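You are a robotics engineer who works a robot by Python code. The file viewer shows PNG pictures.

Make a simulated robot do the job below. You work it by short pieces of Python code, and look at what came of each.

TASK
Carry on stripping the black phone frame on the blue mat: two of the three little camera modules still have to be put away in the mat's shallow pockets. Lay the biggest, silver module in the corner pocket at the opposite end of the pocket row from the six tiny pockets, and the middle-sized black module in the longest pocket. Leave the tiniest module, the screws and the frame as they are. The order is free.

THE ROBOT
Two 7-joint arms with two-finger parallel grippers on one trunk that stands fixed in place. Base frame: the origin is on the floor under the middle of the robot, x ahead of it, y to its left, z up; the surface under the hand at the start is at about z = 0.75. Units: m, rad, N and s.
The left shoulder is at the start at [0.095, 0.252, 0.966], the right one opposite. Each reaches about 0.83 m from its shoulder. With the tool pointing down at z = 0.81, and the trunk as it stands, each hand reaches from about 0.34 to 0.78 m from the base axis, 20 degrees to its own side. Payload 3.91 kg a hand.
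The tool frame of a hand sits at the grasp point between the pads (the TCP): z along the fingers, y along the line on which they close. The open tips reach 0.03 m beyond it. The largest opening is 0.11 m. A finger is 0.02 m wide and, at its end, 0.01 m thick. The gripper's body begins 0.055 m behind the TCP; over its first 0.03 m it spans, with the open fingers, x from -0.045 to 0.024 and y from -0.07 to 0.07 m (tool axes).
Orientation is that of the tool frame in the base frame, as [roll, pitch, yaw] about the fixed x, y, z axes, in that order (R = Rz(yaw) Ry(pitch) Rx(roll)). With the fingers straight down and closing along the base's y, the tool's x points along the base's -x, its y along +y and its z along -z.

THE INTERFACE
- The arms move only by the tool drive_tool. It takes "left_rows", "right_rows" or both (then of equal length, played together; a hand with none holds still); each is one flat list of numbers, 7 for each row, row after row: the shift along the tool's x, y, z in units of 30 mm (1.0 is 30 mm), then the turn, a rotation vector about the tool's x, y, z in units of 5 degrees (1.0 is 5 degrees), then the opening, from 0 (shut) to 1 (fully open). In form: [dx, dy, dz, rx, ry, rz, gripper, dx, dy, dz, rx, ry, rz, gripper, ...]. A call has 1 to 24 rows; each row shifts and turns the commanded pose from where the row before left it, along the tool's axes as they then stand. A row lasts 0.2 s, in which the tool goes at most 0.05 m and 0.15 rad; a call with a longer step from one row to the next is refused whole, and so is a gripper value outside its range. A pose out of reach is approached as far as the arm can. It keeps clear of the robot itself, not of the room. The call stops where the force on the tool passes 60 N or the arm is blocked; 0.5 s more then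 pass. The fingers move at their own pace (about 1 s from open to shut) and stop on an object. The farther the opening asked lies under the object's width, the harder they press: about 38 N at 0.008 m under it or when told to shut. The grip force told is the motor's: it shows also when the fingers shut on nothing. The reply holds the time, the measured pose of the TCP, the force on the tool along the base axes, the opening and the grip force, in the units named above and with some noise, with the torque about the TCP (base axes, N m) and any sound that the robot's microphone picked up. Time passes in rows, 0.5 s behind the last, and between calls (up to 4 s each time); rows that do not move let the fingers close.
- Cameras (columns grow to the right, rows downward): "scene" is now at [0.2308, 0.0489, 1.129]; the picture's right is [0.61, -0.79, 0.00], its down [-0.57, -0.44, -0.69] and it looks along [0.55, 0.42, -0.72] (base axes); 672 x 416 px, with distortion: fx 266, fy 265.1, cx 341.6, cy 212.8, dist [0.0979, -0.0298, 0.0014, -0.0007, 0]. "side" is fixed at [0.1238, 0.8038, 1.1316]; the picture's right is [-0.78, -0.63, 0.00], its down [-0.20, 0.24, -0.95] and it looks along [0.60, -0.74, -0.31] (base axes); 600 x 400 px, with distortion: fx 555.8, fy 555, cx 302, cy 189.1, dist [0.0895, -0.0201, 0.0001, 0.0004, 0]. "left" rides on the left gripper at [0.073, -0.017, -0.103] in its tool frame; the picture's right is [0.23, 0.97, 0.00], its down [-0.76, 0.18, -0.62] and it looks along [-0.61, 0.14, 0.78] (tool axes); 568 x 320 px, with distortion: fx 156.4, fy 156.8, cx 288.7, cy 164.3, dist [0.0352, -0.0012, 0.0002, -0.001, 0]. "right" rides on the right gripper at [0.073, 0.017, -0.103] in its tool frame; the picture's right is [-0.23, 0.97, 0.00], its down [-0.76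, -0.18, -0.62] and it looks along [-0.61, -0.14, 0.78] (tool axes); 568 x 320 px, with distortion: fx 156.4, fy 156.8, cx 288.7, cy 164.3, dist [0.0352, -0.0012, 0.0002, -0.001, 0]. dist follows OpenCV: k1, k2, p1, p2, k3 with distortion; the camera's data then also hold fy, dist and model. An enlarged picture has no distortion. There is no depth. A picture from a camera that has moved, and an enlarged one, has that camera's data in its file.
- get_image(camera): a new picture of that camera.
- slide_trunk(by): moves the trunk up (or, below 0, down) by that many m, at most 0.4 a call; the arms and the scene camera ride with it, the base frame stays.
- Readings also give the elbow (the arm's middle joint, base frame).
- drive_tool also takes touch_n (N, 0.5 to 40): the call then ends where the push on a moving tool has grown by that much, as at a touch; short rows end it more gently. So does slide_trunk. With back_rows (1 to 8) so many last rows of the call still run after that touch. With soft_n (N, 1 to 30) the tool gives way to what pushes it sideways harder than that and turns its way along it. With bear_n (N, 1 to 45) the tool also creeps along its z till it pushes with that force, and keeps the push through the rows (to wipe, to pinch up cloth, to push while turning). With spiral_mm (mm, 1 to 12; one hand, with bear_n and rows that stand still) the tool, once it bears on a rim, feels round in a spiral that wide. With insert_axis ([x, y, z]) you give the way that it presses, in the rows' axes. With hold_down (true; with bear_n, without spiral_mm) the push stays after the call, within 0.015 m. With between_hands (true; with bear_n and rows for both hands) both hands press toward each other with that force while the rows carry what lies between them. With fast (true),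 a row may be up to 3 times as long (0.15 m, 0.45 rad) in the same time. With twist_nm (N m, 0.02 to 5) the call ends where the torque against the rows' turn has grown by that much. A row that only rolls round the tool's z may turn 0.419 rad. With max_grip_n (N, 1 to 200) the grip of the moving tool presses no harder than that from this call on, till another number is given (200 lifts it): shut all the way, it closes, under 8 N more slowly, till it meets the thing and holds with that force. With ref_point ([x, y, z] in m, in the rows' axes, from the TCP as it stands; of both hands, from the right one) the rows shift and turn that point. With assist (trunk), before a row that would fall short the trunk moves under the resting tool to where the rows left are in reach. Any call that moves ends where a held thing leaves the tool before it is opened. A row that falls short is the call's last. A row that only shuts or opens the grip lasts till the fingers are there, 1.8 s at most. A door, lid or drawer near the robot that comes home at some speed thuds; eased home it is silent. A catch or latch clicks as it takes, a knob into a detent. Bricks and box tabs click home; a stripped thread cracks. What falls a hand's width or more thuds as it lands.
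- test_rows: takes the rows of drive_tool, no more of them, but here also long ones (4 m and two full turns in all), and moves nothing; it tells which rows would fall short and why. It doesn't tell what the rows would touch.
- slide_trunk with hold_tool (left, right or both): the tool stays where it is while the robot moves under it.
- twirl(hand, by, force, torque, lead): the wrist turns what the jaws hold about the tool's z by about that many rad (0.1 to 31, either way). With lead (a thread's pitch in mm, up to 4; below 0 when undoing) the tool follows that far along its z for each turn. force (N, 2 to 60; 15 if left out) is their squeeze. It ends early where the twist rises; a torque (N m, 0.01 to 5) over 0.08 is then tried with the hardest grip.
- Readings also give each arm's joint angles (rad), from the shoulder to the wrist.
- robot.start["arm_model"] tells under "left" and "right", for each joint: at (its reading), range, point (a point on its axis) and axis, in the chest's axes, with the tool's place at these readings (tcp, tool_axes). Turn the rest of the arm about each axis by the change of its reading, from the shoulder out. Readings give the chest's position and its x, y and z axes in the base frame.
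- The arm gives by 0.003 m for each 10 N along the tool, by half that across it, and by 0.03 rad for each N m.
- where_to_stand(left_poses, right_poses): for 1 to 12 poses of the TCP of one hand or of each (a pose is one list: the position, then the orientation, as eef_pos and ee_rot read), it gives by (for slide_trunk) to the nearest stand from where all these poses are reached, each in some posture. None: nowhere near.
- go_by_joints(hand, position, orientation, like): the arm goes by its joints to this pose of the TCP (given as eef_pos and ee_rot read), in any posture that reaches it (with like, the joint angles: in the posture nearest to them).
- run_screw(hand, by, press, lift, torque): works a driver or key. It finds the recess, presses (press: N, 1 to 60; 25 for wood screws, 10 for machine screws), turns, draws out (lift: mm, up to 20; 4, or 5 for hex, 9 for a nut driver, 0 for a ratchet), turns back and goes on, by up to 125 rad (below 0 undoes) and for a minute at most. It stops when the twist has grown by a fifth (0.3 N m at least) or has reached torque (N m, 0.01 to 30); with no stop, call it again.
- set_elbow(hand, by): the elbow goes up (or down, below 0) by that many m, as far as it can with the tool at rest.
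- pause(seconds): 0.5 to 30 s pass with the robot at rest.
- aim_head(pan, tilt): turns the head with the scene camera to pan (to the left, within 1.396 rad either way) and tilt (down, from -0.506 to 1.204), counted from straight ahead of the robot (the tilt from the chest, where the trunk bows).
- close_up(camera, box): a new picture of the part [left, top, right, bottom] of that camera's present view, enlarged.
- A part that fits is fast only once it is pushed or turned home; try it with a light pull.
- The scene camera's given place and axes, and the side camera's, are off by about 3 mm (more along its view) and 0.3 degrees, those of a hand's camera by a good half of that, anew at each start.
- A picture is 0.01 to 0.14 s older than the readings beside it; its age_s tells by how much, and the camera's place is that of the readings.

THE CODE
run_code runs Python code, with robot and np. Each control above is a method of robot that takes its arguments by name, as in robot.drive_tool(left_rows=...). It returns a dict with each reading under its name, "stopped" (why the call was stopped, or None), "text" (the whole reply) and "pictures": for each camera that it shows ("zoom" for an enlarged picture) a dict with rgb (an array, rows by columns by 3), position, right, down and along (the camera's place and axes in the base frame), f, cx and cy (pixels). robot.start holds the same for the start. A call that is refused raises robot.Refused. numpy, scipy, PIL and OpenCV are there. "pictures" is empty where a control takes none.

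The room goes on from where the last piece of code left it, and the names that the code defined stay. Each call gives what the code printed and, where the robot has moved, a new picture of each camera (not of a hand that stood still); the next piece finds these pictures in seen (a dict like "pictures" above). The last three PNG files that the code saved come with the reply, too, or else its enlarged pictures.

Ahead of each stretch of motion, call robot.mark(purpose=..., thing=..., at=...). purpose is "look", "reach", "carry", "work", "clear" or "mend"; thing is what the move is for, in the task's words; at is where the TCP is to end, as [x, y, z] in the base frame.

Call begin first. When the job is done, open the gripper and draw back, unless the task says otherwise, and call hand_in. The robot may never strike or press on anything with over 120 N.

Request:
begin()

```text
The code runs in /workdir/runs/start0.
t: 0.0
left_eef_pos: [0.3562, 0.4229, 1.0251]
left_ee_rot: [3.141, 0.001, -3.141]
left_force: [-0.1, 0.2, 0.5]
left_wrist_torque: [-0.03, -0.04, 0.01]
left_gripper_width: 0.1102
left_grasp_force: 0.0
left_joint angles: [0.846, 1.981, 0.349, 1.991, 2.19, -1.859, 0.548]
left_elbow: [0.0957, 0.5546, 1.1113]
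right_eef_pos: [0.4981, 0.0581, 0.9571]
right_ee_rot: [-3.141, 0.0, 3.141]
right_force: [0.3, -0.7, -0.4]
right_wrist_torque: [0.0, 0.0, 0.01]
right_gripper_width: 0.1099
right_grasp_force: 0.0
right_joint angles: [2.342, -0.042, -1.143, 1.333, -1.553, 2.007, -1.738]
right_elbow: [0.4251, -0.2099, 1.0129]
trunk travel left (down, up): [-0.225, 0.289]
chest position: [0.0789, 0.0003, 0.9772]
chest axes: [[0.7927, -0.0002, -0.6096], [0.0002, 1.0, 0.0], [0.6096, -0.0001, 0.7927]]
head pan, tilt: [0.656, 0.808]
at 0 s; pictures: scene, right, left, side
```

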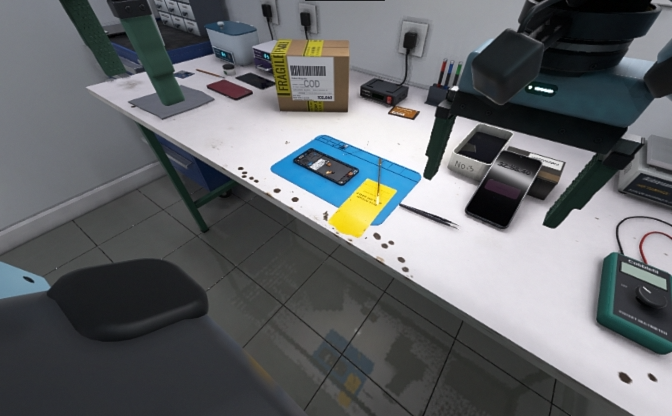

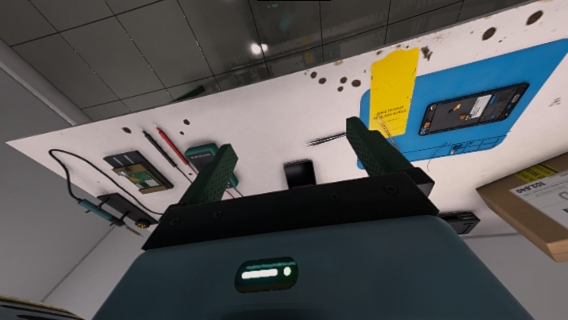

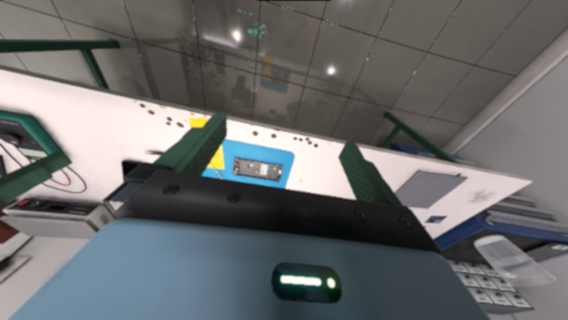

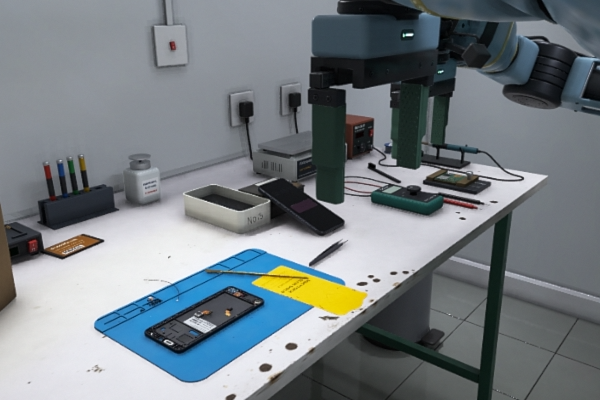

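```python
from PIL import Image
import json
print({k:(v if k not in ('pictures','arm_model','text') else '') for k,v in robot.start.items()})
def save(p,n):
    Image.fromarray(np.asarray(p['rgb']).astype(np.uint8)).save(n)
def info(p):
    print({k:v for k,v in p.items() if k!='rgb'}, p['rgb'].shape)
z1=robot.close_up(camera='scene',box=[262,120,432,240])['pictures']['zoom']; info(z1); save(z1,'z1.png')
z2=robot.close_up(camera='side',box=[85,235,375,395])['pictures']['zoom']; info(z2); save(z2,'z2.png')
z3=robot.close_up(camera='right',box=[400,50,568,180])['pictures']['zoom']; info(z3); save(z3,'z3.png')
```

```text
{'stopped': None, 'text': '', 't': 0.0, 'left_eef_pos': [0.3562, 0.4229, 1.0251], 'left_ee_rot': [3.141, 0.001, -3.141], 'left_force': [-0.1, 0.2, 0.5], 'left_wrist_torque': [-0.03, -0.04, 0.01], 'left_gripper_width': 0.1102, 'left_grasp_force': 0.0, 'left_joint angles': [0.846, 1.981, 0.349, 1.991, 2.19, -1.859, 0.548], 'left_elbow': [0.0957, 0.5546, 1.1113], 'right_eef_pos': [0.4981, 0.0581, 0.9571], 'right_ee_rot': [-3.141, 0.0, 3.141], 'right_force': [0.3, -0.7, -0.4], 'right_wrist_torque': [0.0, 0.0, 0.01], 'right_gripper_width': 0.1099, 'right_grasp_force': 0.0, 'right_joint angles': [2.342, -0.042, -1.143, 1.333, -1.553, 2.007, -1.738], 'right_elbow': [0.4251, -0.2099, 1.0129], 'trunk travel left (down, up)': [-0.225, 0.289], 'chest position': [0.0789, 0.0003, 0.9772], 'chest axes': [[0.7927, -0.0002, -0.6096], [0.0002, 1.0, 0.0], [0.6096, -0.0001, 0.7927]], 'head pan, tilt': [0.656, 0.808], 'pictures': '', 'arm_model': ''}
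{'position': array([0.2308, 0.0489, 1.129 ]), 'right': array([ 0.6096, -0.7927,  0.    ]), 'down': array([-0.5731, -0.4408, -0.6908]), 'along': array([ 0.5476,  0.4211, -0.723 ]), 'f': 926.1, 'cx': 317.4, 'cy': 321.0, 'age_s': 0.032} (416, 672, 3)
{'position': array([0.1238, 0.8038, 1.1316]), 'right': array([-0.778 , -0.6283,  0.    ]), 'down': array([-0.1962,  0.243 , -0.95  ]), 'along': array([ 0.5969, -0.7391, -0.3123]), 'f': 1161.6, 'cx': 447.6, 'cy': -44.1, 'age_s': 0.1} (396, 600, 3)
{'position': array([0.425 , 0.0747, 1.0602]), 'right': array([ 2.267e-01,  9.740e-01, -2.000e-04]), 'down': array([ 0.7613, -0.1771,  0.6237]), 'along': array([ 0.6074, -0.1416, -0.7817]), 'f': 396.2, 'cx': -145.7, 'cy': 279.9, 'age_s': 0.024} (319, 568, 3)
at 0 s; pictures: z1.png, z2.png, z3.png
```

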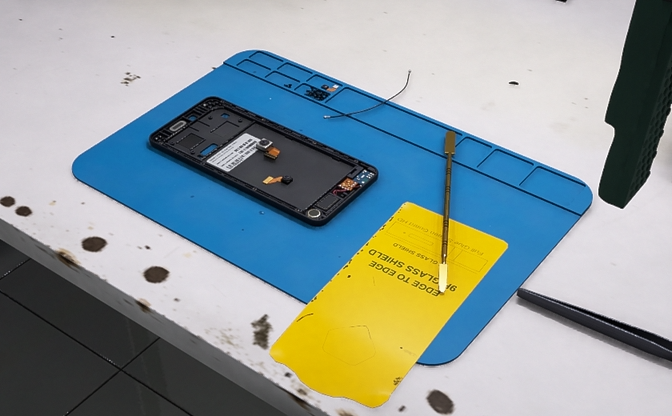

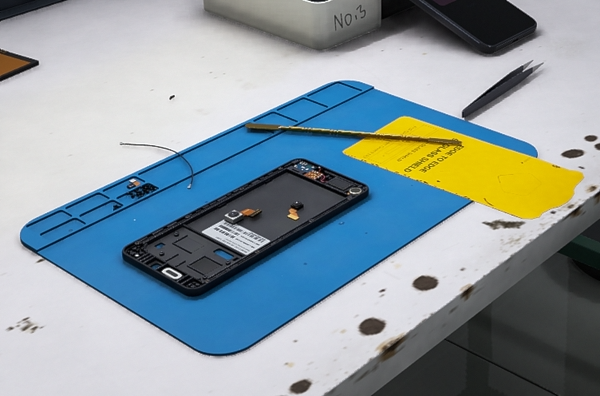

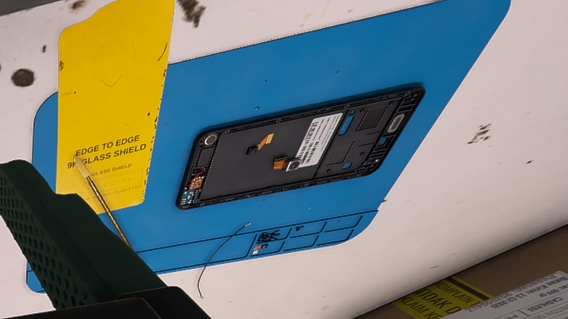

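```python
def cu(cam,box,n=None):
    p=robot.close_up(camera=cam,box=box)['pictures']['zoom']; info(p)
    if n: save(p,n)
    return p
a1=cu('scene',[300,145,362,184],'z1.png')
a2=cu('scene',[310,130,380,174],'z2.png')
a3=cu('scene',[360,145,430,189],'z3.png')
```

```text
{'position': array([0.2308, 0.0489, 1.129 ]), 'right': array([ 0.6096, -0.7927,  0.    ]), 'down': array([-0.5731, -0.4408, -0.6908]), 'along': array([ 0.5476,  0.4211, -0.723 ]), 'f': 2851.4, 'cx': 449.2, 'cy': 724.9, 'age_s': 0.032} (416, 672, 3)
{'position': array([0.2308, 0.0489, 1.129 ]), 'right': array([ 0.6096, -0.7927,  0.    ]), 'down': array([-0.5731, -0.4408, -0.6908]), 'along': array([ 0.5476,  0.4211, -0.723 ]), 'f': 2538.1, 'cx': 303.7, 'cy': 786.1, 'age_s': 0.032} (416, 672, 3)
{'position': array([0.2308, 0.0489, 1.129 ]), 'right': array([ 0.6096, -0.7927,  0.    ]), 'down': array([-0.5731, -0.4408, -0.6908]), 'along': array([ 0.5476,  0.4211, -0.723 ]), 'f': 2515.4, 'cx': -164.4, 'cy': 639.5, 'age_s': 0.032} (416, 672, 3)
at 0 s; pictures: z1.png, z2.png, z3.png
```

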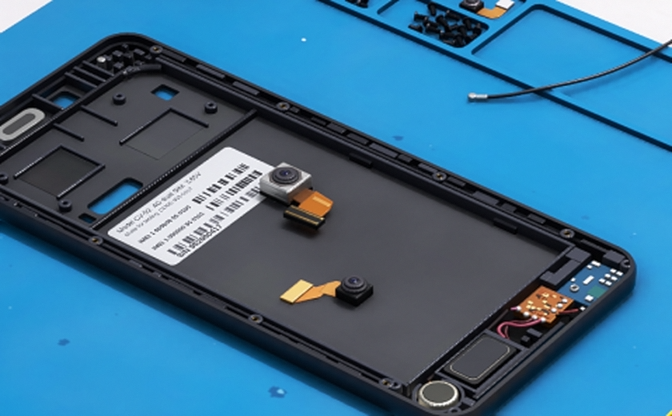

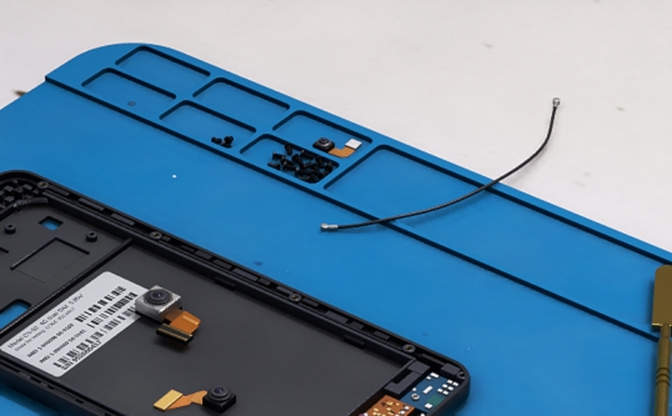

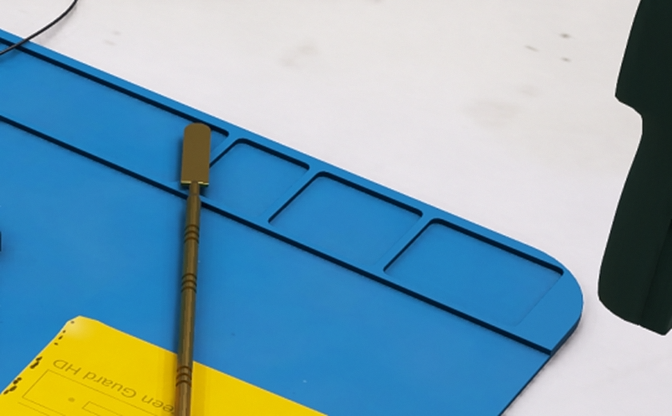

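```python
b1=cu('side',[165,290,265,357],'z1.png')
b2=cu('side',[90,280,200,353],'z2.png')
b3=cu('side',[175,238,285,311],'z3.png')
```

```text
{'position': array([0.1238, 0.8038, 1.1316]), 'right': array([-0.778 , -0.6283,  0.    ]), 'down': array([-0.1962,  0.243 , -0.95  ]), 'along': array([ 0.5969, -0.7391, -0.3123]), 'f': 3307.1, 'cx': 813.7, 'cy': -596.8, 'age_s': 0.1} (396, 600, 3)
{'position': array([0.1238, 0.8038, 1.1316]), 'right': array([-0.778 , -0.6283,  0.    ]), 'down': array([-0.1962,  0.243 , -0.95  ]), 'along': array([ 0.5969, -0.7391, -0.3123]), 'f': 3025.5, 'cx': 1144.0, 'cy': -488.6, 'age_s': 0.1} (396, 600, 3)
{'position': array([0.1238, 0.8038, 1.1316]), 'right': array([-0.778 , -0.6283,  0.    ]), 'down': array([-0.1962,  0.243 , -0.95  ]), 'along': array([ 0.5969, -0.7391, -0.3123]), 'f': 3018.4, 'cx': 689.2, 'cy': -264.5, 'age_s': 0.1} (396, 600, 3)
at 0 s; pictures: z1.png, z2.png, z3.png
```

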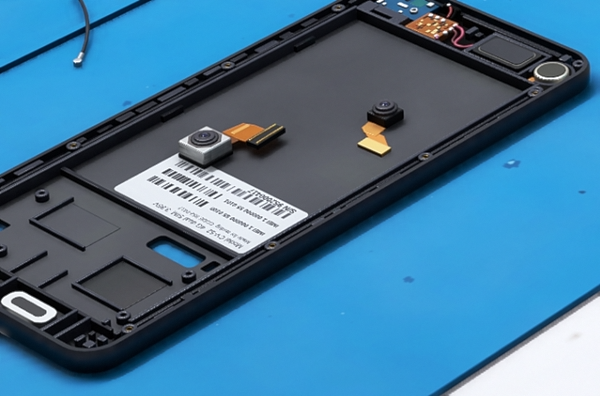

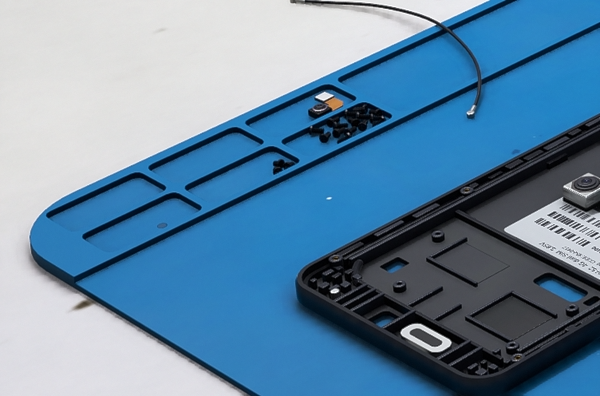

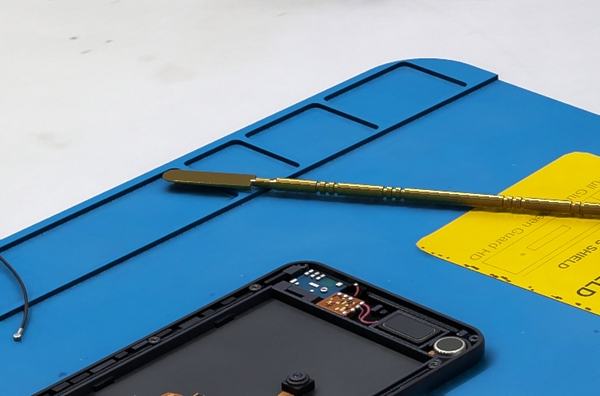

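```python
def ray(p,u,v):
    d=np.array(p['along'])+np.array(p['right'])*(u-p['cx'])/p['f']+np.array(p['down'])*(v-p['cy'])/p['f']
    return np.array(p['position']),d/np.linalg.norm(d)
def tri(*obs):
    A=np.zeros((3,3));b=np.zeros(3)
    rs=[ray(*o) for o in obs]
    for o,d in rs:
        M=np.eye(3)-np.outer(d,d);A+=M;b+=M@o
    x=np.linalg.solve(A,b)
    return x,[round(float(np.linalg.norm(np.cross(x-o,d)))*1000,2) for o,d in rs]
def onz(p,u,v,z):
    o,d=ray(p,u,v);return o+d*(z-o[2])/d[2]
def proj(p,X):
    d=np.array(X)-p['position'];w=d@p['along']
    return np.array([p['cx']+p['f']*(d@p['right'])/w,p['cy']+p['f']*(d@p['down'])/w])
np.set_printoptions(precision=4,suppress=True)
print('silver',tri((a1,285,176),(b1,205,136)))
print('black',tri((a1,354,284),(b1,385,106)))
print('vib',tri((a1,438,393),(b1,552,70)))
print('white dot',tri((a1,304,39),(b2,329,198)))
print('cable end',tri((a2,326,228),(b2,472,114)))
print('mat spot',tri((a1,274,391),(b1,511,164)))
print('mat spot',tri((a1,64,342),(b1,409,280)))
print('ridge end right',tri((a3,551,354),(b3,497,79)))
print('ridge end left',tri((a2,47,80),(b2,76,282)))
c1=cu('right',[455,95,505,130],'z1.png')
c2=cu('left',[215,130,305,195],'z2.png')
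c3=cu('right',[440,125,520,175],'z3.png')
```

```text
silver (array([0.6226, 0.396 , 0.7575]), [0.22, 0.22])
black (array([0.6034, 0.361 , 0.756 ]), [0.19, 0.19])
vib (array([0.5864, 0.3253, 0.7553]), [0.21, 0.21])
white dot (array([0.6733, 0.4329, 0.7517]), [0.63, 0.63])
cable end (array([0.6782, 0.3859, 0.7518]), [0.65, 0.65])
mat spot (array([0.5702, 0.3555, 0.7513]), [0.09, 0.09])
mat spot (array([0.5555, 0.4008, 0.7513]), [0.17, 0.17])
ridge end right (array([0.692 , 0.1931, 0.7498]), [0.78, 0.78])
ridge end left (array([0.6881, 0.4913, 0.7519]), [0.8, 0.8])
{'position': array([0.425 , 0.0747, 1.0602]), 'right': array([ 0.2267,  0.974 , -0.0002]), 'down': array([ 0.7613, -0.1771,  0.6237]), 'along': array([ 0.6074, -0.1416, -0.7817]), 'f': 1463.7, 'cx': -1425.6, 'cy': 622.5, 'age_s': 0.024} (319, 568, 3)
{'position': array([0.2827, 0.4061, 1.1287]), 'right': array([-0.2273,  0.9738,  0.0003]), 'down': array([0.7621, 0.1777, 0.6227]), 'along': array([ 0.6063,  0.1417, -0.7825]), 'f': 771.2, 'cx': 423.7, 'cy': 168.4, 'age_s': 0.054} (319, 568, 3)
{'position': array([0.425 , 0.0747, 1.0602]), 'right': array([ 0.2267,  0.974 , -0.0002]), 'down': array([ 0.7613, -0.1771,  0.6237]), 'along': array([ 0.6074, -0.1416, -0.7817]), 'f': 1030.8, 'cx': -919.5, 'cy': 250.7, 'age_s': 0.024} (319, 568, 3)
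at 0 s; pictures: z1.png, z2.png, z3.png
```

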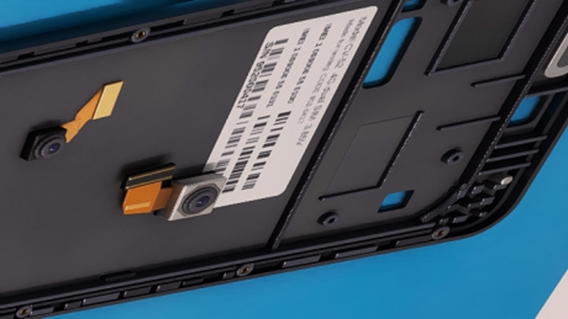

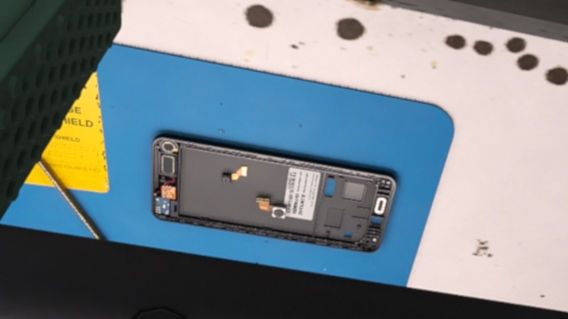

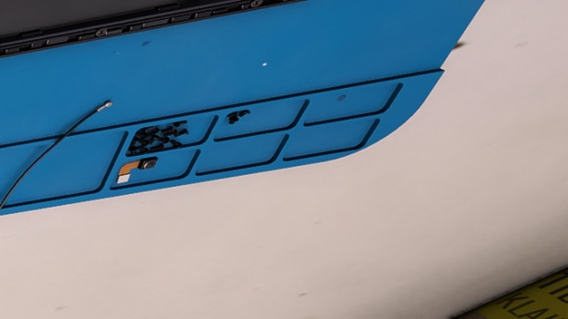

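```python
d1=cu('scene',[318,155,340,177],'z1.png')
d2=cu('side',[190,298,238,324],'z2.png')
d3=cu('right',[454,104,480,122],'z3.png')
```

```text
{'position': array([0.2308, 0.0489, 1.129 ]), 'right': array([ 0.6096, -0.7927,  0.    ]), 'down': array([-0.5731, -0.4408, -0.6908]), 'along': array([ 0.5476,  0.4211, -0.723 ]), 'f': 4334.2, 'cx': 540.7, 'cy': 970.8, 'age_s': 0.032} (416, 672, 3)
{'position': array([0.1238, 0.8038, 1.1316]), 'right': array([-0.778 , -0.6283,  0.    ]), 'down': array([-0.1962,  0.243 , -0.95  ]), 'along': array([ 0.5969, -0.7391, -0.3123]), 'f': 6994.7, 'cx': 1400.6, 'cy': -1329.0, 'age_s': 0.1} (396, 600, 3)
{'position': array([0.425 , 0.0747, 1.0602]), 'right': array([ 0.2267,  0.974 , -0.0002]), 'down': array([ 0.7613, -0.1771,  0.6237]), 'along': array([ 0.6074, -0.1416, -0.7817]), 'f': 2523.4, 'cx': -2480.2, 'cy': 953.4, 'age_s': 0.024} (319, 568, 3)
at 0 s; pictures: z1.png, z2.png, z3.png
```

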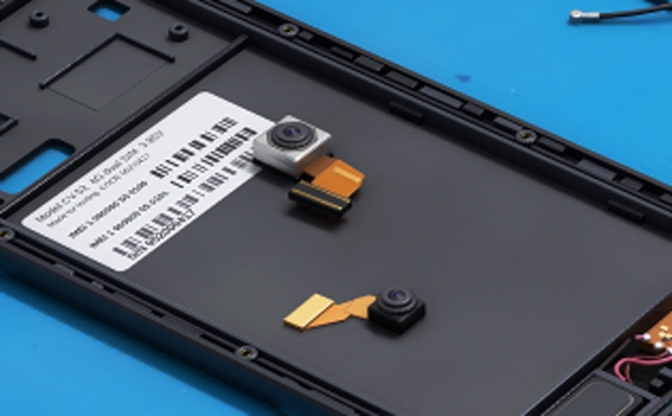

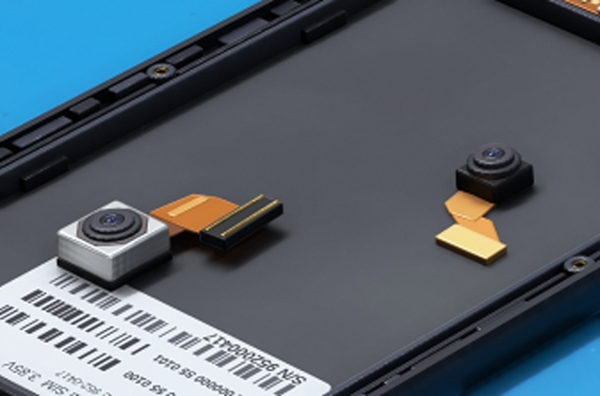

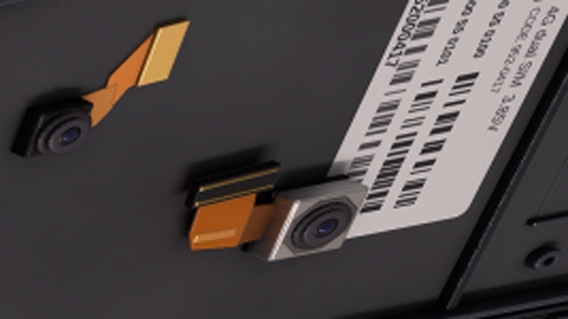

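```python
import cv2
print('silver lens',tri((d1,290,131),(d2,112,219),(d3,323,228)))
print('black lens',tri((d1,396,295),(d2,493,153),(d3,72,136)))
print('silver lens 2',tri((d1,290,131),(d2,112,219)))
print('black lens 2',tri((d1,396,295),(d2,493,153)))
print('label corner',tri((d1,205,92),(d3,466,215)))
print('screw',tri((d1,527,136),(d2,161,71)))
print('screw',tri((d1,246,352),(d2,577,264)))
zt=0.7562
print('silver top, scene');
for uv in [(253,140),(290,115),(332,135),(296,162)]: print(onz(d1,*uv,zt))
print('silver top, side')
for uv in [(57,232),(113,205),(168,225),(112,256)]: print(onz(d2,*uv,zt))
print('near vertical edge side'); print(proj(d2,onz(d2,112,256,zt)-[0,0,0.004]),proj(d2,onz(d2,112,256,zt)-[0,0,0.005]))
print('black')
zt=0.7546
for uv in [(369,307),(396,287),(425,303),(400,322)]: print(onz(d1,*uv,zt))
for uv in [(456,169),(495,151),(533,166),(495,185)]: print(onz(d2,*uv,zt))
def ortho(p,x0,x1,y0,y1,z,res):
    xs=np.arange(x1,x0,-res);ys=np.arange(y1,y0,-res)
    X,Y=np.meshgrid(xs,ys,indexing='ij')
    D=np.stack([X,Y,np.full_like(X,z)],-1)-p['position']
    w=D@p['along'];u=p['cx']+p['f']*(D@p['right'])/w;v=p['cy']+p['f']*(D@p['down'])/w
    im=cv2.remap(np.asarray(p['rgb']).astype(np.uint8),u.astype(np.float32),v.astype(np.float32),cv2.INTER_CUBIC)
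    im=np.ascontiguousarray(im)
    for x in np.arange(np.ceil(x0*100)/100,x1,0.01):
        r=int(round((x1-x)/res));cv2.line(im,(0,r),(8,r),(255,0,0),1);cv2.putText(im,'%.2f'%x,(10,r+4),0,0.35,(255,0,0),1)
    for y in np.arange(np.ceil(y0*100)/100,y1,0.01):
        c=int(round((y1-y)/res));cv2.line(im,(c,0),(c,8),(255,0,0),1);cv2.putText(im,'%.2f'%y,(c-12,20),0,0.35,(255,0,0),1)
    return im
Image.fromarray(ortho(a1,0.565,0.655,0.31,0.44,0.7525,0.00013)).save('z1.png')
Image.fromarray(ortho(b1,0.565,0.655,0.31,0.44,0.7525,0.00013)).save('z2.png')
Image.fromarray(ortho(z1,0.52,0.75,0.17,0.51,0.752,0.0003)).save('z3.png')
```

```text
silver lens (array([0.6267, 0.3941, 0.7551]), [4.63, 1.01, 4.36])
black lens (array([0.6069, 0.3589, 0.7541]), [4.1, 0.95, 3.89])
silver lens 2 (array([0.6226, 0.3963, 0.7581]), [0.45, 0.45])
black lens 2 (array([0.6034, 0.3611, 0.7567]), [0.34, 0.34])
label corner (array([0.647 , 0.4338, 0.733 ]), [2.6, 2.6])
screw (array([0.645 , 0.3702, 0.7558]), [0.57, 0.57])
screw (array([0.5818, 0.3702, 0.7559]), [0.27, 0.27])
silver top, scene
[0.6203 0.4013 0.7562]
[0.6283 0.401  0.7562]
[0.6282 0.3929 0.7562]
[0.6199 0.3928 0.7562]
silver top, side
[0.6268 0.3999 0.7562]
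[0.6264 0.3927 0.7562]
[0.619  0.3918 0.7562]
[0.6189 0.3994 0.7562]
near vertical edge side
[114.1761 290.2883] [114.7395 298.8965]
black
[0.6016 0.3643 0.7546]
[0.6074 0.3642 0.7546]
[0.6071 0.3587 0.7546]
[0.6016 0.3588 0.7546]
[0.6062 0.3636 0.7546]
[0.6057 0.3585 0.7546]
[0.6004 0.3581 0.7546]
[0.6007 0.3633 0.7546]
at 0 s; pictures: z1.png, z2.png, z3.png
```

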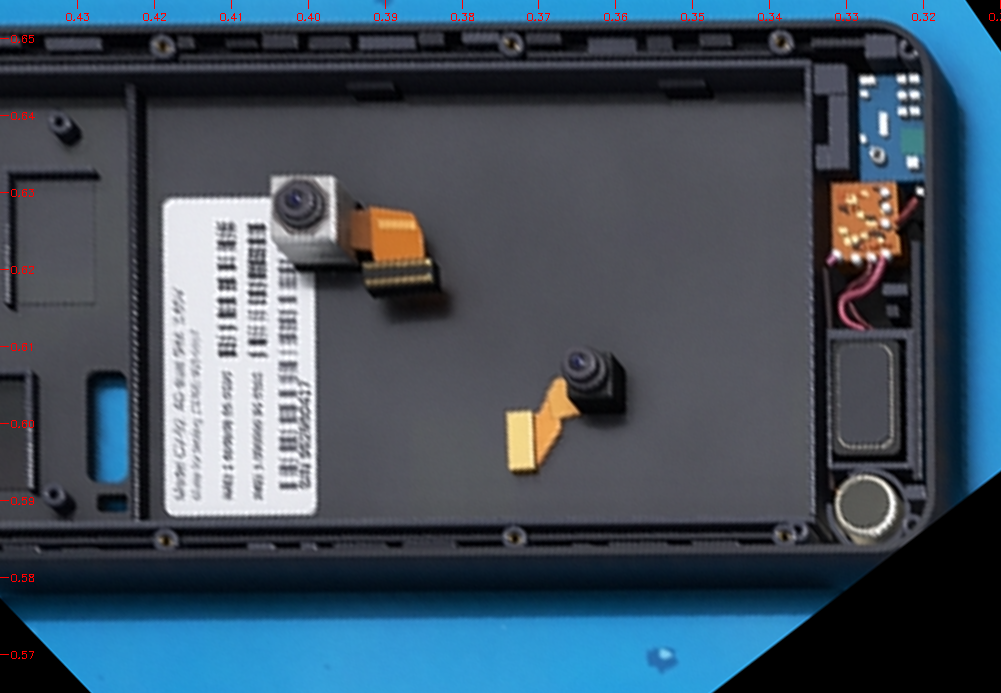

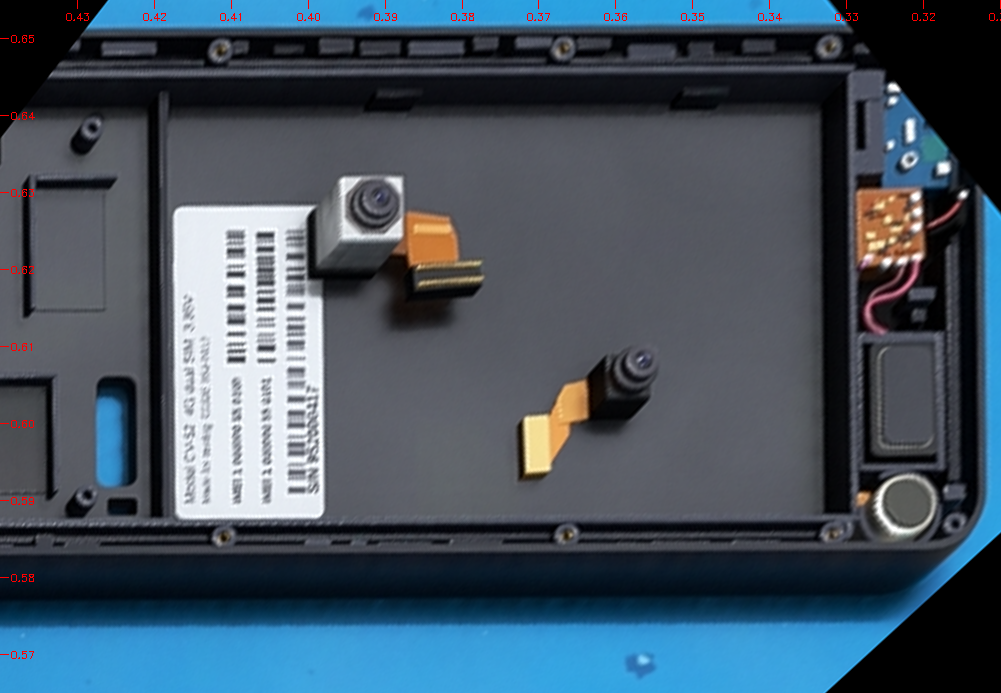

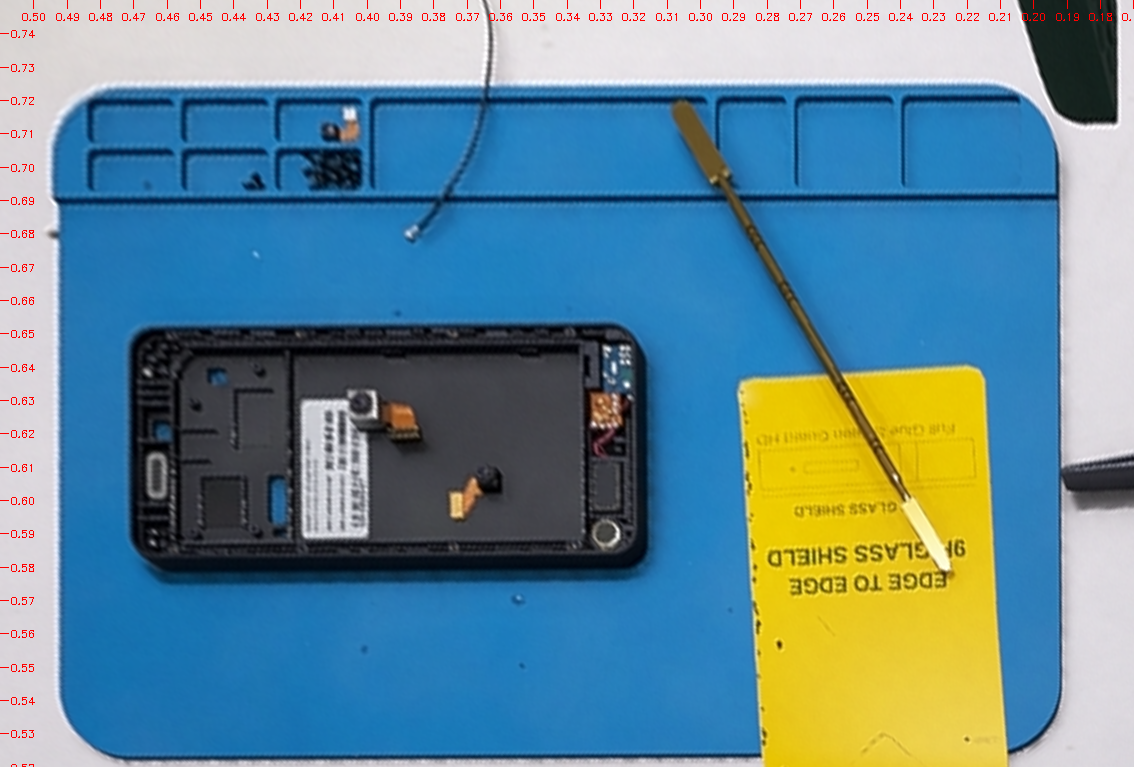

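```python
from scipy.spatial.transform import Rotation as Rot
f1=cu('side',[295,110,445,210],'z1.png')
f2=cu('left',[160,95,400,215],'z2.png')
f3=cu('scene',[110,50,230,125],'z3.png')
print(json.dumps(robot.start['arm_model']['left'],default=lambda o:np.array(o).tolist()))
for yaw in (np.pi/2,-np.pi/2):
    poses=[[0.623,0.402,0.783,np.pi,0,yaw],[0.6035,0.356,0.783,np.pi,0,yaw],[0.706,0.228,0.783,np.pi,0,yaw],[0.706,0.335,0.783,np.pi,0,yaw],[0.706,0.335,0.82,np.pi,0,yaw]]
    r=robot.where_to_stand(left_poses=poses);print(yaw,r['text'])
```

```text
{'position': array([0.1238, 0.8038, 1.1316]), 'right': array([-0.778 , -0.6283,  0.    ]), 'down': array([-0.1962,  0.243 , -0.95  ]), 'along': array([ 0.5969, -0.7391, -0.3123]), 'f': 2199.2, 'cx': 32.7, 'cy': 312.7, 'age_s': 0.1} (396, 600, 3)
{'position': array([0.2827, 0.4061, 1.1287]), 'right': array([-0.2273,  0.9738,  0.0003]), 'down': array([0.7621, 0.1777, 0.6227]), 'along': array([ 0.6063,  0.1417, -0.7825]), 'f': 377.6, 'cx': 303.2, 'cy': 181.5, 'age_s': 0.054} (319, 568, 3)
{'position': array([0.2308, 0.0489, 1.129 ]), 'right': array([ 0.6096, -0.7927,  0.    ]), 'down': array([-0.5731, -0.4408, -0.6908]), 'along': array([ 0.5476,  0.4211, -0.723 ]), 'f': 1503.4, 'cx': 1256.5, 'cy': 887.8, 'age_s': 0.032} (416, 672, 3)
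{"at": [0.84701, 1.98147, 0.34907, 1.99229, 2.19039, -1.85843, 0.54803], "range": [[-1.15192, 2.96706], [-0.40143, 2.56563], [-2.56563, 2.56563], [0.03491, 2.51327], [-2.86234, 2.86234], [-2.00713, 2.00713], [-3.00197, 3.00197]], "point": [[0.02, 0.182, 0.0], [0.02, 0.252, 0.0], [-0.0099, 0.3435, 0.0264], [-0.068, 0.553, 0.1153], [-0.0246, 0.5273, 0.2049], [0.0748, 0.4229, 0.3561], [0.1083, 0.4229, 0.3125]], "axis": [[0.0, -1.0, 0.0], [0.6622, 0.0, 0.7493], [0.2992, -0.9168, -0.2644], [0.8721, 0.3752, -0.3142], [-0.4758, 0.4997, -0.7238], [-0.4132, -0.8535, -0.3176], [-0.6096, 0.0001, 0.7927]], "slides": [false, false, false, false, false, false, false], "tcp": [0.1906, 0.4229, 0.2055], "tool_axes": [[-0.7927, 0.0001, -0.6096], [0.0001, 1.0, 0.0], [0.6096, -0.0001, -0.7927]]}
1.5707963267948966 by: -0.1
-1.5707963267948966 by: -0.1
at 0 s; pictures: scene, side, z1.png, z2.png, z3.png
```

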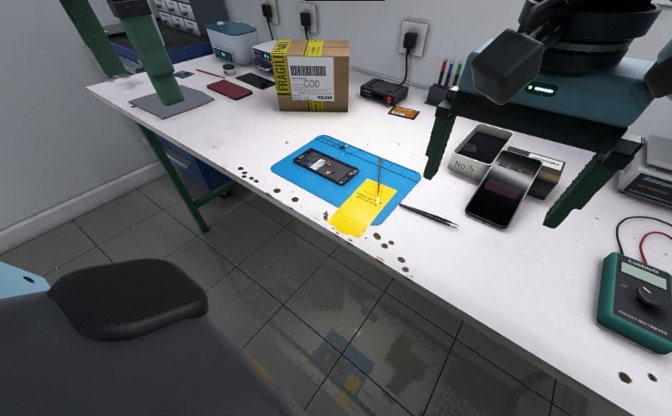

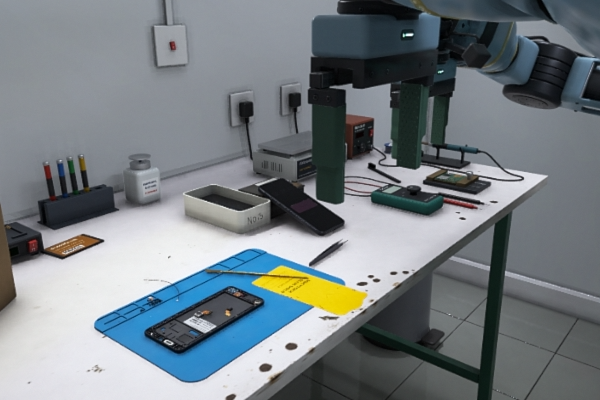

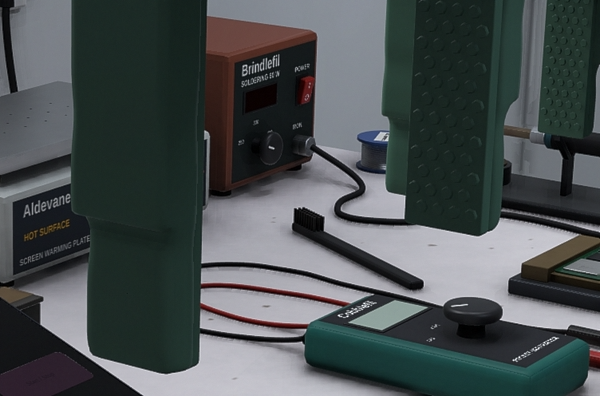

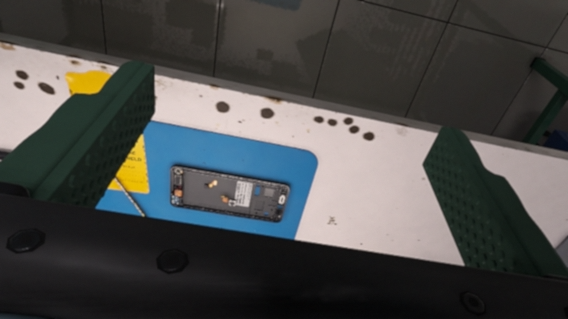

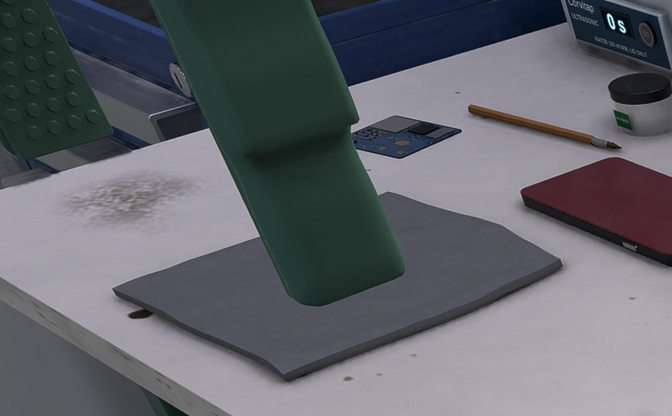

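```python
def Rz_down(yaw,tilt=None):
    return Rot.from_euler('xyz',[np.pi,0,yaw])
def rows_from(p0,R0,poses):
    rows=[];p=np.array(p0,float);R=R0
    for q,Rq,g in poses:
        q=np.array(q,float)
        rows+=list(R.inv().apply(q-p)/0.03)+list((R.inv()*Rq).as_rotvec()/np.radians(5))+[float(g)]
        p,R=q,Rq
    return [float(v) for v in rows]
P0=np.array(robot.start['left_eef_pos']);R0=Rot.from_euler('xyz',robot.start['left_ee_rot'])
for yaw in (np.pi/2,-np.pi/2):
    R=Rz_down(yaw)
    way=[[0.623,0.402,0.82],[0.623,0.402,0.783],[0.623,0.402,0.82],[0.706,0.228,0.82],[0.706,0.228,0.783],[0.706,0.228,0.82],[0.6035,0.356,0.82],[0.6035,0.356,0.783],[0.6035,0.356,0.82],[0.706,0.335,0.82],[0.706,0.335,0.783]]
    r=robot.test_rows(left_rows=rows_from(P0,R0,[(w,R,0.2) for w in way]));print(yaw,r['text'])
    print(R.as_matrix())
s=seen['scene'] if 'seen' in globals() else None
print({k:v for k,v in s.items() if k!='rgb'})
g1=cu('scene',[265,30,425,130],'z1.png')
g2=cu('scene',[420,100,580,240],'z2.png')
g3=cu('side',[170,160,370,290],'z3.png')
```

```text
1.5707963267948966 left hand would fall short: row 4, 5, 6, 7, 10, 11 (row 4: joint 2 at its end (1 is at the shoulder); short by 0.075 m and 0.0 rad; another posture of the arm reaches the last pose; with assist the robot looks for a place from which the rows are in reach)
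[[ 0.  1.  0.]
 [ 1. -0. -0.]
 [ 0.  0. -1.]]
-1.5707963267948966 left hand would fall short: row 4, 5, 6, 7, 10, 11 (row 4: joint 2 at its end (1 is at the shoulder); short by 0.075 m and 0.0 rad; another posture of the arm reaches the last pose; with assist the robot looks for a place from which the rows are in reach)
[[ 0. -1. -0.]
 [-1. -0. -0.]
 [ 0.  0. -1.]]
{'position': array([0.2308, 0.0489, 1.129 ]), 'right': array([ 0.6096, -0.7927,  0.    ]), 'down': array([-0.5731, -0.4408, -0.6908]), 'along': array([ 0.5476,  0.4211, -0.723 ]), 'f': 266.0, 'cx': 341.6, 'cy': 212.8, 'fy': 265.1, 'dist': array([ 0.0979, -0.0298,  0.0014, -0.0007,  0.    ]), 'model': 'radial', 'age_s': 0.032}
{'position': array([0.2308, 0.0489, 1.129 ]), 'right': array([ 0.6096, -0.7927,  0.    ]), 'down': array([-0.5731, -0.4408, -0.6908]), 'along': array([ 0.5476,  0.4211, -0.723 ]), 'f': 1134.9, 'cx': 321.7, 'cy': 760.6, 'age_s': 0.032} (416, 672, 3)
{'position': array([0.2308, 0.0489, 1.129 ]), 'right': array([ 0.6096, -0.7927,  0.    ]), 'down': array([-0.5731, -0.4408, -0.6908]), 'along': array([ 0.5476,  0.4211, -0.723 ]), 'f': 802.6, 'cx': -121.1, 'cy': 334.4, 'age_s': 0.032} (416, 672, 3)
{'position': array([0.1238, 0.8038, 1.1316]), 'right': array([-0.778 , -0.6283,  0.    ]), 'down': array([-0.1962,  0.243 , -0.95  ]), 'along': array([ 0.5969, -0.7391, -0.3123]), 'f': 1673.5, 'cx': 395.6, 'cy': 90.0, 'age_s': 0.1} (396, 600, 3)
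at 0 s; pictures: scene, side, z1.png, z2.png, z3.png
```

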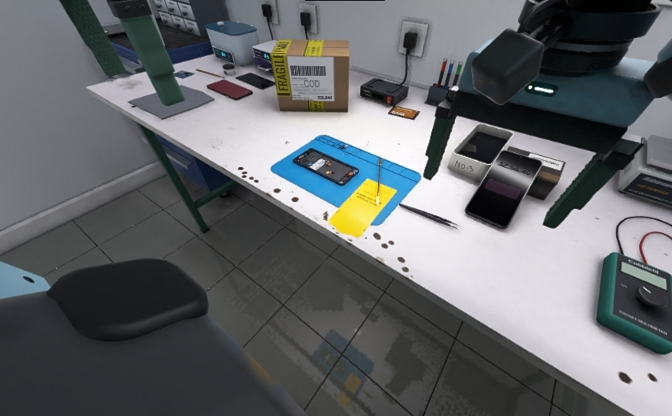

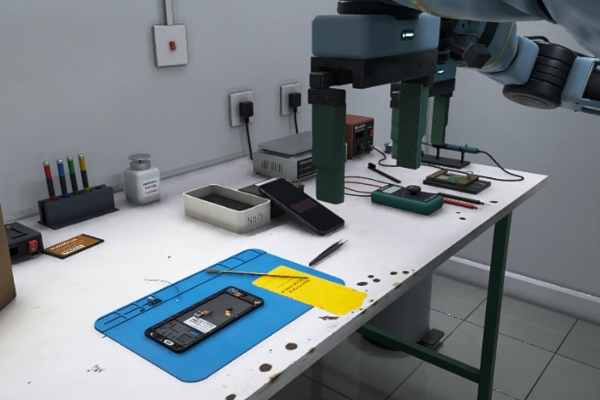

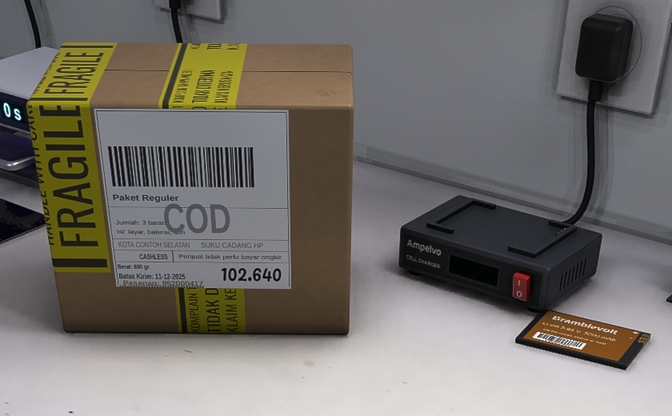

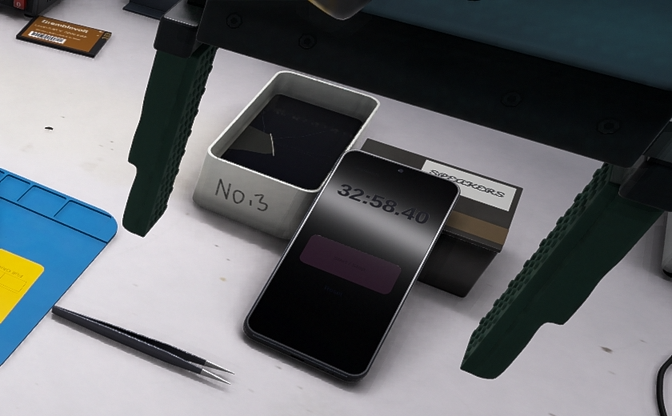

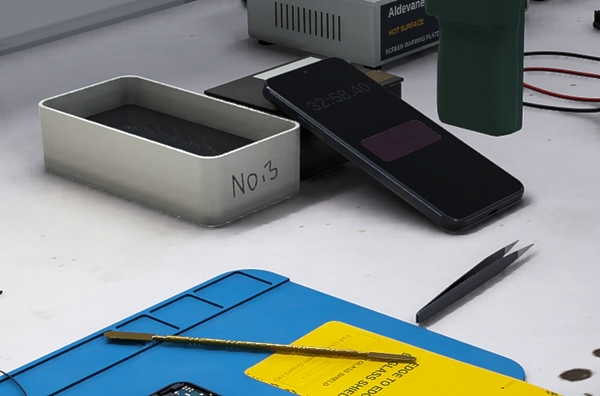

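```python
from scipy.optimize import least_squares
am=robot.start['arm_model']['left']
AT=np.array(am['at']);RNG=np.array(am['range']);PT=np.array(am['point']);AX=np.array(am['axis']);AX=AX/np.linalg.norm(AX,axis=1)[:,None]
CH_p=np.array(robot.start['chest position']);CH_R=np.array(robot.start['chest axes']).T
TA=np.array(am['tool_axes']).T
def fk(q,chp=None,chR=None):
    chp=CH_p if chp is None else chp; chR=CH_R if chR is None else chR
    R=np.eye(3);t=np.zeros(3);pts=[]
    for i in range(7):
        pts.append(chp+chR@(R@PT[i]+t))
        Ri=Rot.from_rotvec(AX[i]*(q[i]-AT[i])).as_matrix()
        t=R@(PT[i]-Ri@PT[i])+t;R=R@Ri
    return chp+chR@(R@np.array(am['tcp'])+t),chR@R@TA,np.array(pts)
print(fk(AT))
def ik(p,R,q0,w=1e-3,**k):
    def f(q):
        a,b,_=fk(q,**k)
        return np.r_[a-p,0.3*Rot.from_matrix(b@R.as_matrix().T).as_rotvec(),w*(q-q0)]
    r=least_squares(f,np.clip(q0,RNG[:,0]+0.031,RNG[:,1]-0.031),bounds=(RNG[:,0]+0.03,RNG[:,1]-0.03))
    return r.x,np.linalg.norm(r.fun[:6])
rng=np.random.default_rng(0)
for yaw in (np.pi/2,-np.pi/2):
  for p in ([0.706,0.335,0.783],[0.706,0.228,0.783]):
    print(yaw,p)
    for i in range(10):
        q,e=ik(np.array(p),Rz_down(yaw),rng.uniform(RNG[:,0],RNG[:,1]),w=3e-4)
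        if e<2e-3: print(q.round(2),round(e,4),fk(q)[2][3])
print('box',onz(g1,63,332,0.749),onz(g1,350,336,0.749))
print('tin',onz(g2,195,200,0.749),onz(g2,285,240,0.749))
```

```text
(array([0.3553, 0.4231, 1.0239]), array([[-1.    ,  0.0003, -0.    ],
       [ 0.0003,  1.    , -0.0001],
       [-0.    , -0.0001, -1.    ]]), array([[0.0948, 0.1823, 0.965 ],
       [0.0948, 0.2523, 0.965 ],
       [0.0872, 0.3438, 1.0042],
       [0.0954, 0.5533, 1.1101],
       [0.1844, 0.5276, 1.1546],
       [0.3554, 0.4231, 1.2139],
       [0.3553, 0.4231, 1.1589]]))
1.5707963267948966 [0.706, 0.335, 0.783]
[ 2.54  0.35 -2.54  0.76 -0.72  1.28  1.69] 0.0 [0.405  0.3518 1.0394]
[ 2.54 -0.07  2.54  0.76 -2.51 -1.26 -1.93] 0.0 [0.4194 0.2451 1.044 ]
[ 2.28 -0.23  1.68  0.76 -1.68 -1.54 -2.1 ] 0.0 [0.4255 0.2063 0.9788]
[ 1.88  0.23 -0.22  0.76 -2.83  1.96  1.55] 0.0 [0.4112 0.3209 0.8824]
[ 1.97  0.39 -0.72  0.76  0.84 -1.86 -1.42] 0.0 [0.4057 0.3593 0.9057]
1.5707963267948966 [0.706, 0.228, 0.783]
[ 2.45 -0.37  2.15  0.81  1.07  1.37  1.24] 0.0 [0.4097 0.1548 1.0196]
[ 1.98  0.26 -0.85  0.81  0.92 -1.85 -1.2 ] 0.0 [0.4176 0.3153 0.906 ]
[ 1.87  0.1  -0.35  0.81  0.4  -1.98 -1.37] 0.0 [0.4163 0.2747 0.877 ]
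[ 2.56  0.19 -2.54  0.81 -0.67  1.25  1.87] 0.0 [0.415  0.2977 1.049 ]
[ 2.   -0.35  0.9   0.81  2.15  1.83  1.26] 0.0 [0.4113 0.1596 0.9113]
-1.5707963267948966 [0.706, 0.335, 0.783]
[ 2.54 -0.07  2.54  0.76  0.63  1.26 -1.93] 0.0 [0.4194 0.245  1.0441]
[ 1.92  0.32 -0.51  0.76 -2.52  1.91 -1.48] 0.0 [0.4079 0.3445 0.8934]
-1.5707963267948966 [0.706, 0.228, 0.783]
[ 1.87 -0.17  0.32  0.81 -0.4  -1.98  1.45] 0.0 [0.4136 0.2046 0.8769]
[ 1.97  0.24 -0.78  0.81  0.86 -1.87  1.93] 0.0 [0.4175 0.3112 0.9014]
[ 1.87  0.1  -0.35  0.81  0.4  -1.98  1.77] 0.0 [0.4163 0.2746 0.877 ]
[ 2.12  0.33 -1.25  0.81  1.3  -1.7   2.02] 0.0 [0.4179 0.3337 0.9399]
[ 2.25  0.35 -1.61  0.81 -1.53  1.57 -1.11] 0.0 [0.4176 0.3382 0.9726]
[ 1.92 -0.27  0.61  0.81  2.44  1.91 -1.8 ] 0.0 [0.4124 0.1795 0.8909]
box [0.7448 0.6806 0.749 ] [0.8666 0.5121 0.749 ]
tin [0.7837 0.1632 0.749 ] [0.7776 0.0914 0.749 ]
at 0 s; pictures: none, as the robot has not moved
```

```python
for yaw in (np.pi/2,-np.pi/2):
  for p in [[0.623,0.402,0.783],[0.6035,0.356,0.783],[0.706,0.228,0.783],[0.706,0.228,0.82],[0.706,0.335,0.783],[0.706,0.335,0.80],[0.706,0.335,0.82]]:
    print(round(yaw,2),p,robot.where_to_stand(left_poses=[p+[np.pi,0,yaw]])['text'])
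q0=np.array(robot.start['left_joint angles'])
for yaw,j7 in ((np.pi/2,-1.1),(-np.pi/2,2.0)):
  for g in ([2.1,0.6,-1.25,1.1,1.3,-1.7,j7],[2.3,0.6,-1.7,1.1,1.7,-1.5,j7]):
    q,e=ik(np.array([0.623,0.402,0.84]),Rz_down(yaw),np.array(g))
    print(yaw,q.round(2),e)
    for s in np.linspace(0,1,6):
        a,b,pts=fk(q0+(q-q0)*s);print('  ',a,b[:,2],pts[3])
```

```text
1.57 [0.623, 0.402, 0.783] by: -0.1
1.57 [0.6035, 0.356, 0.783] by: 0.0
1.57 [0.706, 0.228, 0.783] by: -0.1
1.57 [0.706, 0.228, 0.82] by: -0.1
1.57 [0.706, 0.335, 0.783] by: -0.1
1.57 [0.706, 0.335, 0.8] by: -0.1
1.57 [0.706, 0.335, 0.82] by: -0.1
-1.57 [0.623, 0.402, 0.783] by: -0.1
-1.57 [0.6035, 0.356, 0.783] by: 0.0
-1.57 [0.706, 0.228, 0.783] by: -0.1
-1.57 [0.706, 0.228, 0.82] by: -0.1
-1.57 [0.706, 0.335, 0.783] by: -0.1
-1.57 [0.706, 0.335, 0.8] by: -0.1
-1.57 [0.706, 0.335, 0.82] by: -0.1
1.5707963267948966 [ 2.13  0.85 -1.2   1.26  1.41 -1.84 -1.19] 1.7930926207687006e-06
   [0.3555 0.4235 1.0238] [-0.0009 -0.0006 -1.    ] [0.0956 0.5534 1.1099]
   [0.3833 0.491  0.9807] [ 0.0815 -0.1723 -0.9817] [0.095  0.5792 1.0339]
   [0.4289 0.5169 0.9165] [ 0.0968 -0.2881 -0.9527] [0.1311 0.5844 0.9669]
   [0.4919 0.4983 0.8591] [ 0.0537 -0.319  -0.9462] [0.1945 0.5688 0.9261]
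   [0.5602 0.4514 0.8299] [-0.0012 -0.2287 -0.9735] [0.2689 0.5341 0.9213]
   [0.623 0.402 0.84 ] [-0. -0. -1.] [0.3354 0.4838 0.9532]
1.5707963267948966 [ 2.42  0.87 -1.7   1.26  1.68 -1.63 -1.19] 1.847520492279673e-06
   [0.3555 0.4235 1.0238] [-0.0009 -0.0006 -1.    ] [0.0956 0.5534 1.1099]
   [0.3832 0.4847 0.9707] [ 0.0663 -0.2368 -0.9693] [0.0916 0.5795 1.0326]
   [0.4335 0.4962 0.9   ] [ 0.0694 -0.3912 -0.9177] [0.1309 0.5844 0.9679]
   [0.4994 0.4636 0.843 ] [ 0.0134 -0.4221 -0.9065] [0.1991 0.5686 0.9378]
   [0.5646 0.4192 0.8188] [-0.0366 -0.2937 -0.9552] [0.2726 0.5349 0.9523]
   [0.623 0.402 0.84 ] [-0. -0. -1.] [0.3274 0.4883 1.0077]
-1.5707963267948966 [ 2.13  0.85 -1.19  1.26  1.41 -1.84  1.95] 1.8825634491977052e-06
   [0.3555 0.4235 1.0238] [-0.0009 -0.0006 -1.    ] [0.0956 0.5534 1.1099]
   [0.3833 0.491  0.9807] [ 0.0815 -0.1722 -0.9817] [0.095  0.5792 1.0339]
   [0.4289 0.517  0.9165] [ 0.0969 -0.2878 -0.9528] [0.1311 0.5844 0.9669]
   [0.4919 0.4984 0.8591] [ 0.0539 -0.3187 -0.9463] [0.1946 0.5688 0.926 ]
   [0.5602 0.4515 0.8299] [-0.0011 -0.2285 -0.9735] [0.2689 0.5341 0.9212]
   [0.623 0.402 0.84 ] [ 0. -0. -1.] [0.3355 0.4837 0.953 ]
-1.5707963267948966 [ 2.42  0.87 -1.7   1.26  1.68 -1.63  1.95] 1.9439931896677132e-06
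   [0.3555 0.4235 1.0238] [-0.0009 -0.0006 -1.    ] [0.0956 0.5534 1.1099]
   [0.3832 0.4847 0.9707] [ 0.0662 -0.237  -0.9692] [0.0916 0.5795 1.0326]
   [0.4335 0.4962 0.9   ] [ 0.0694 -0.3915 -0.9176] [0.1309 0.5844 0.9679]
   [0.4994 0.4635 0.843 ] [ 0.0133 -0.4223 -0.9063] [0.1991 0.5685 0.9378]
   [0.5646 0.4191 0.8187] [-0.0366 -0.2939 -0.9551] [0.2726 0.5349 0.9524]
   [0.623 0.402 0.84 ] [ 0. -0. -1.] [0.3275 0.4883 1.0078]
at 0 s; pictures: scene, side
```

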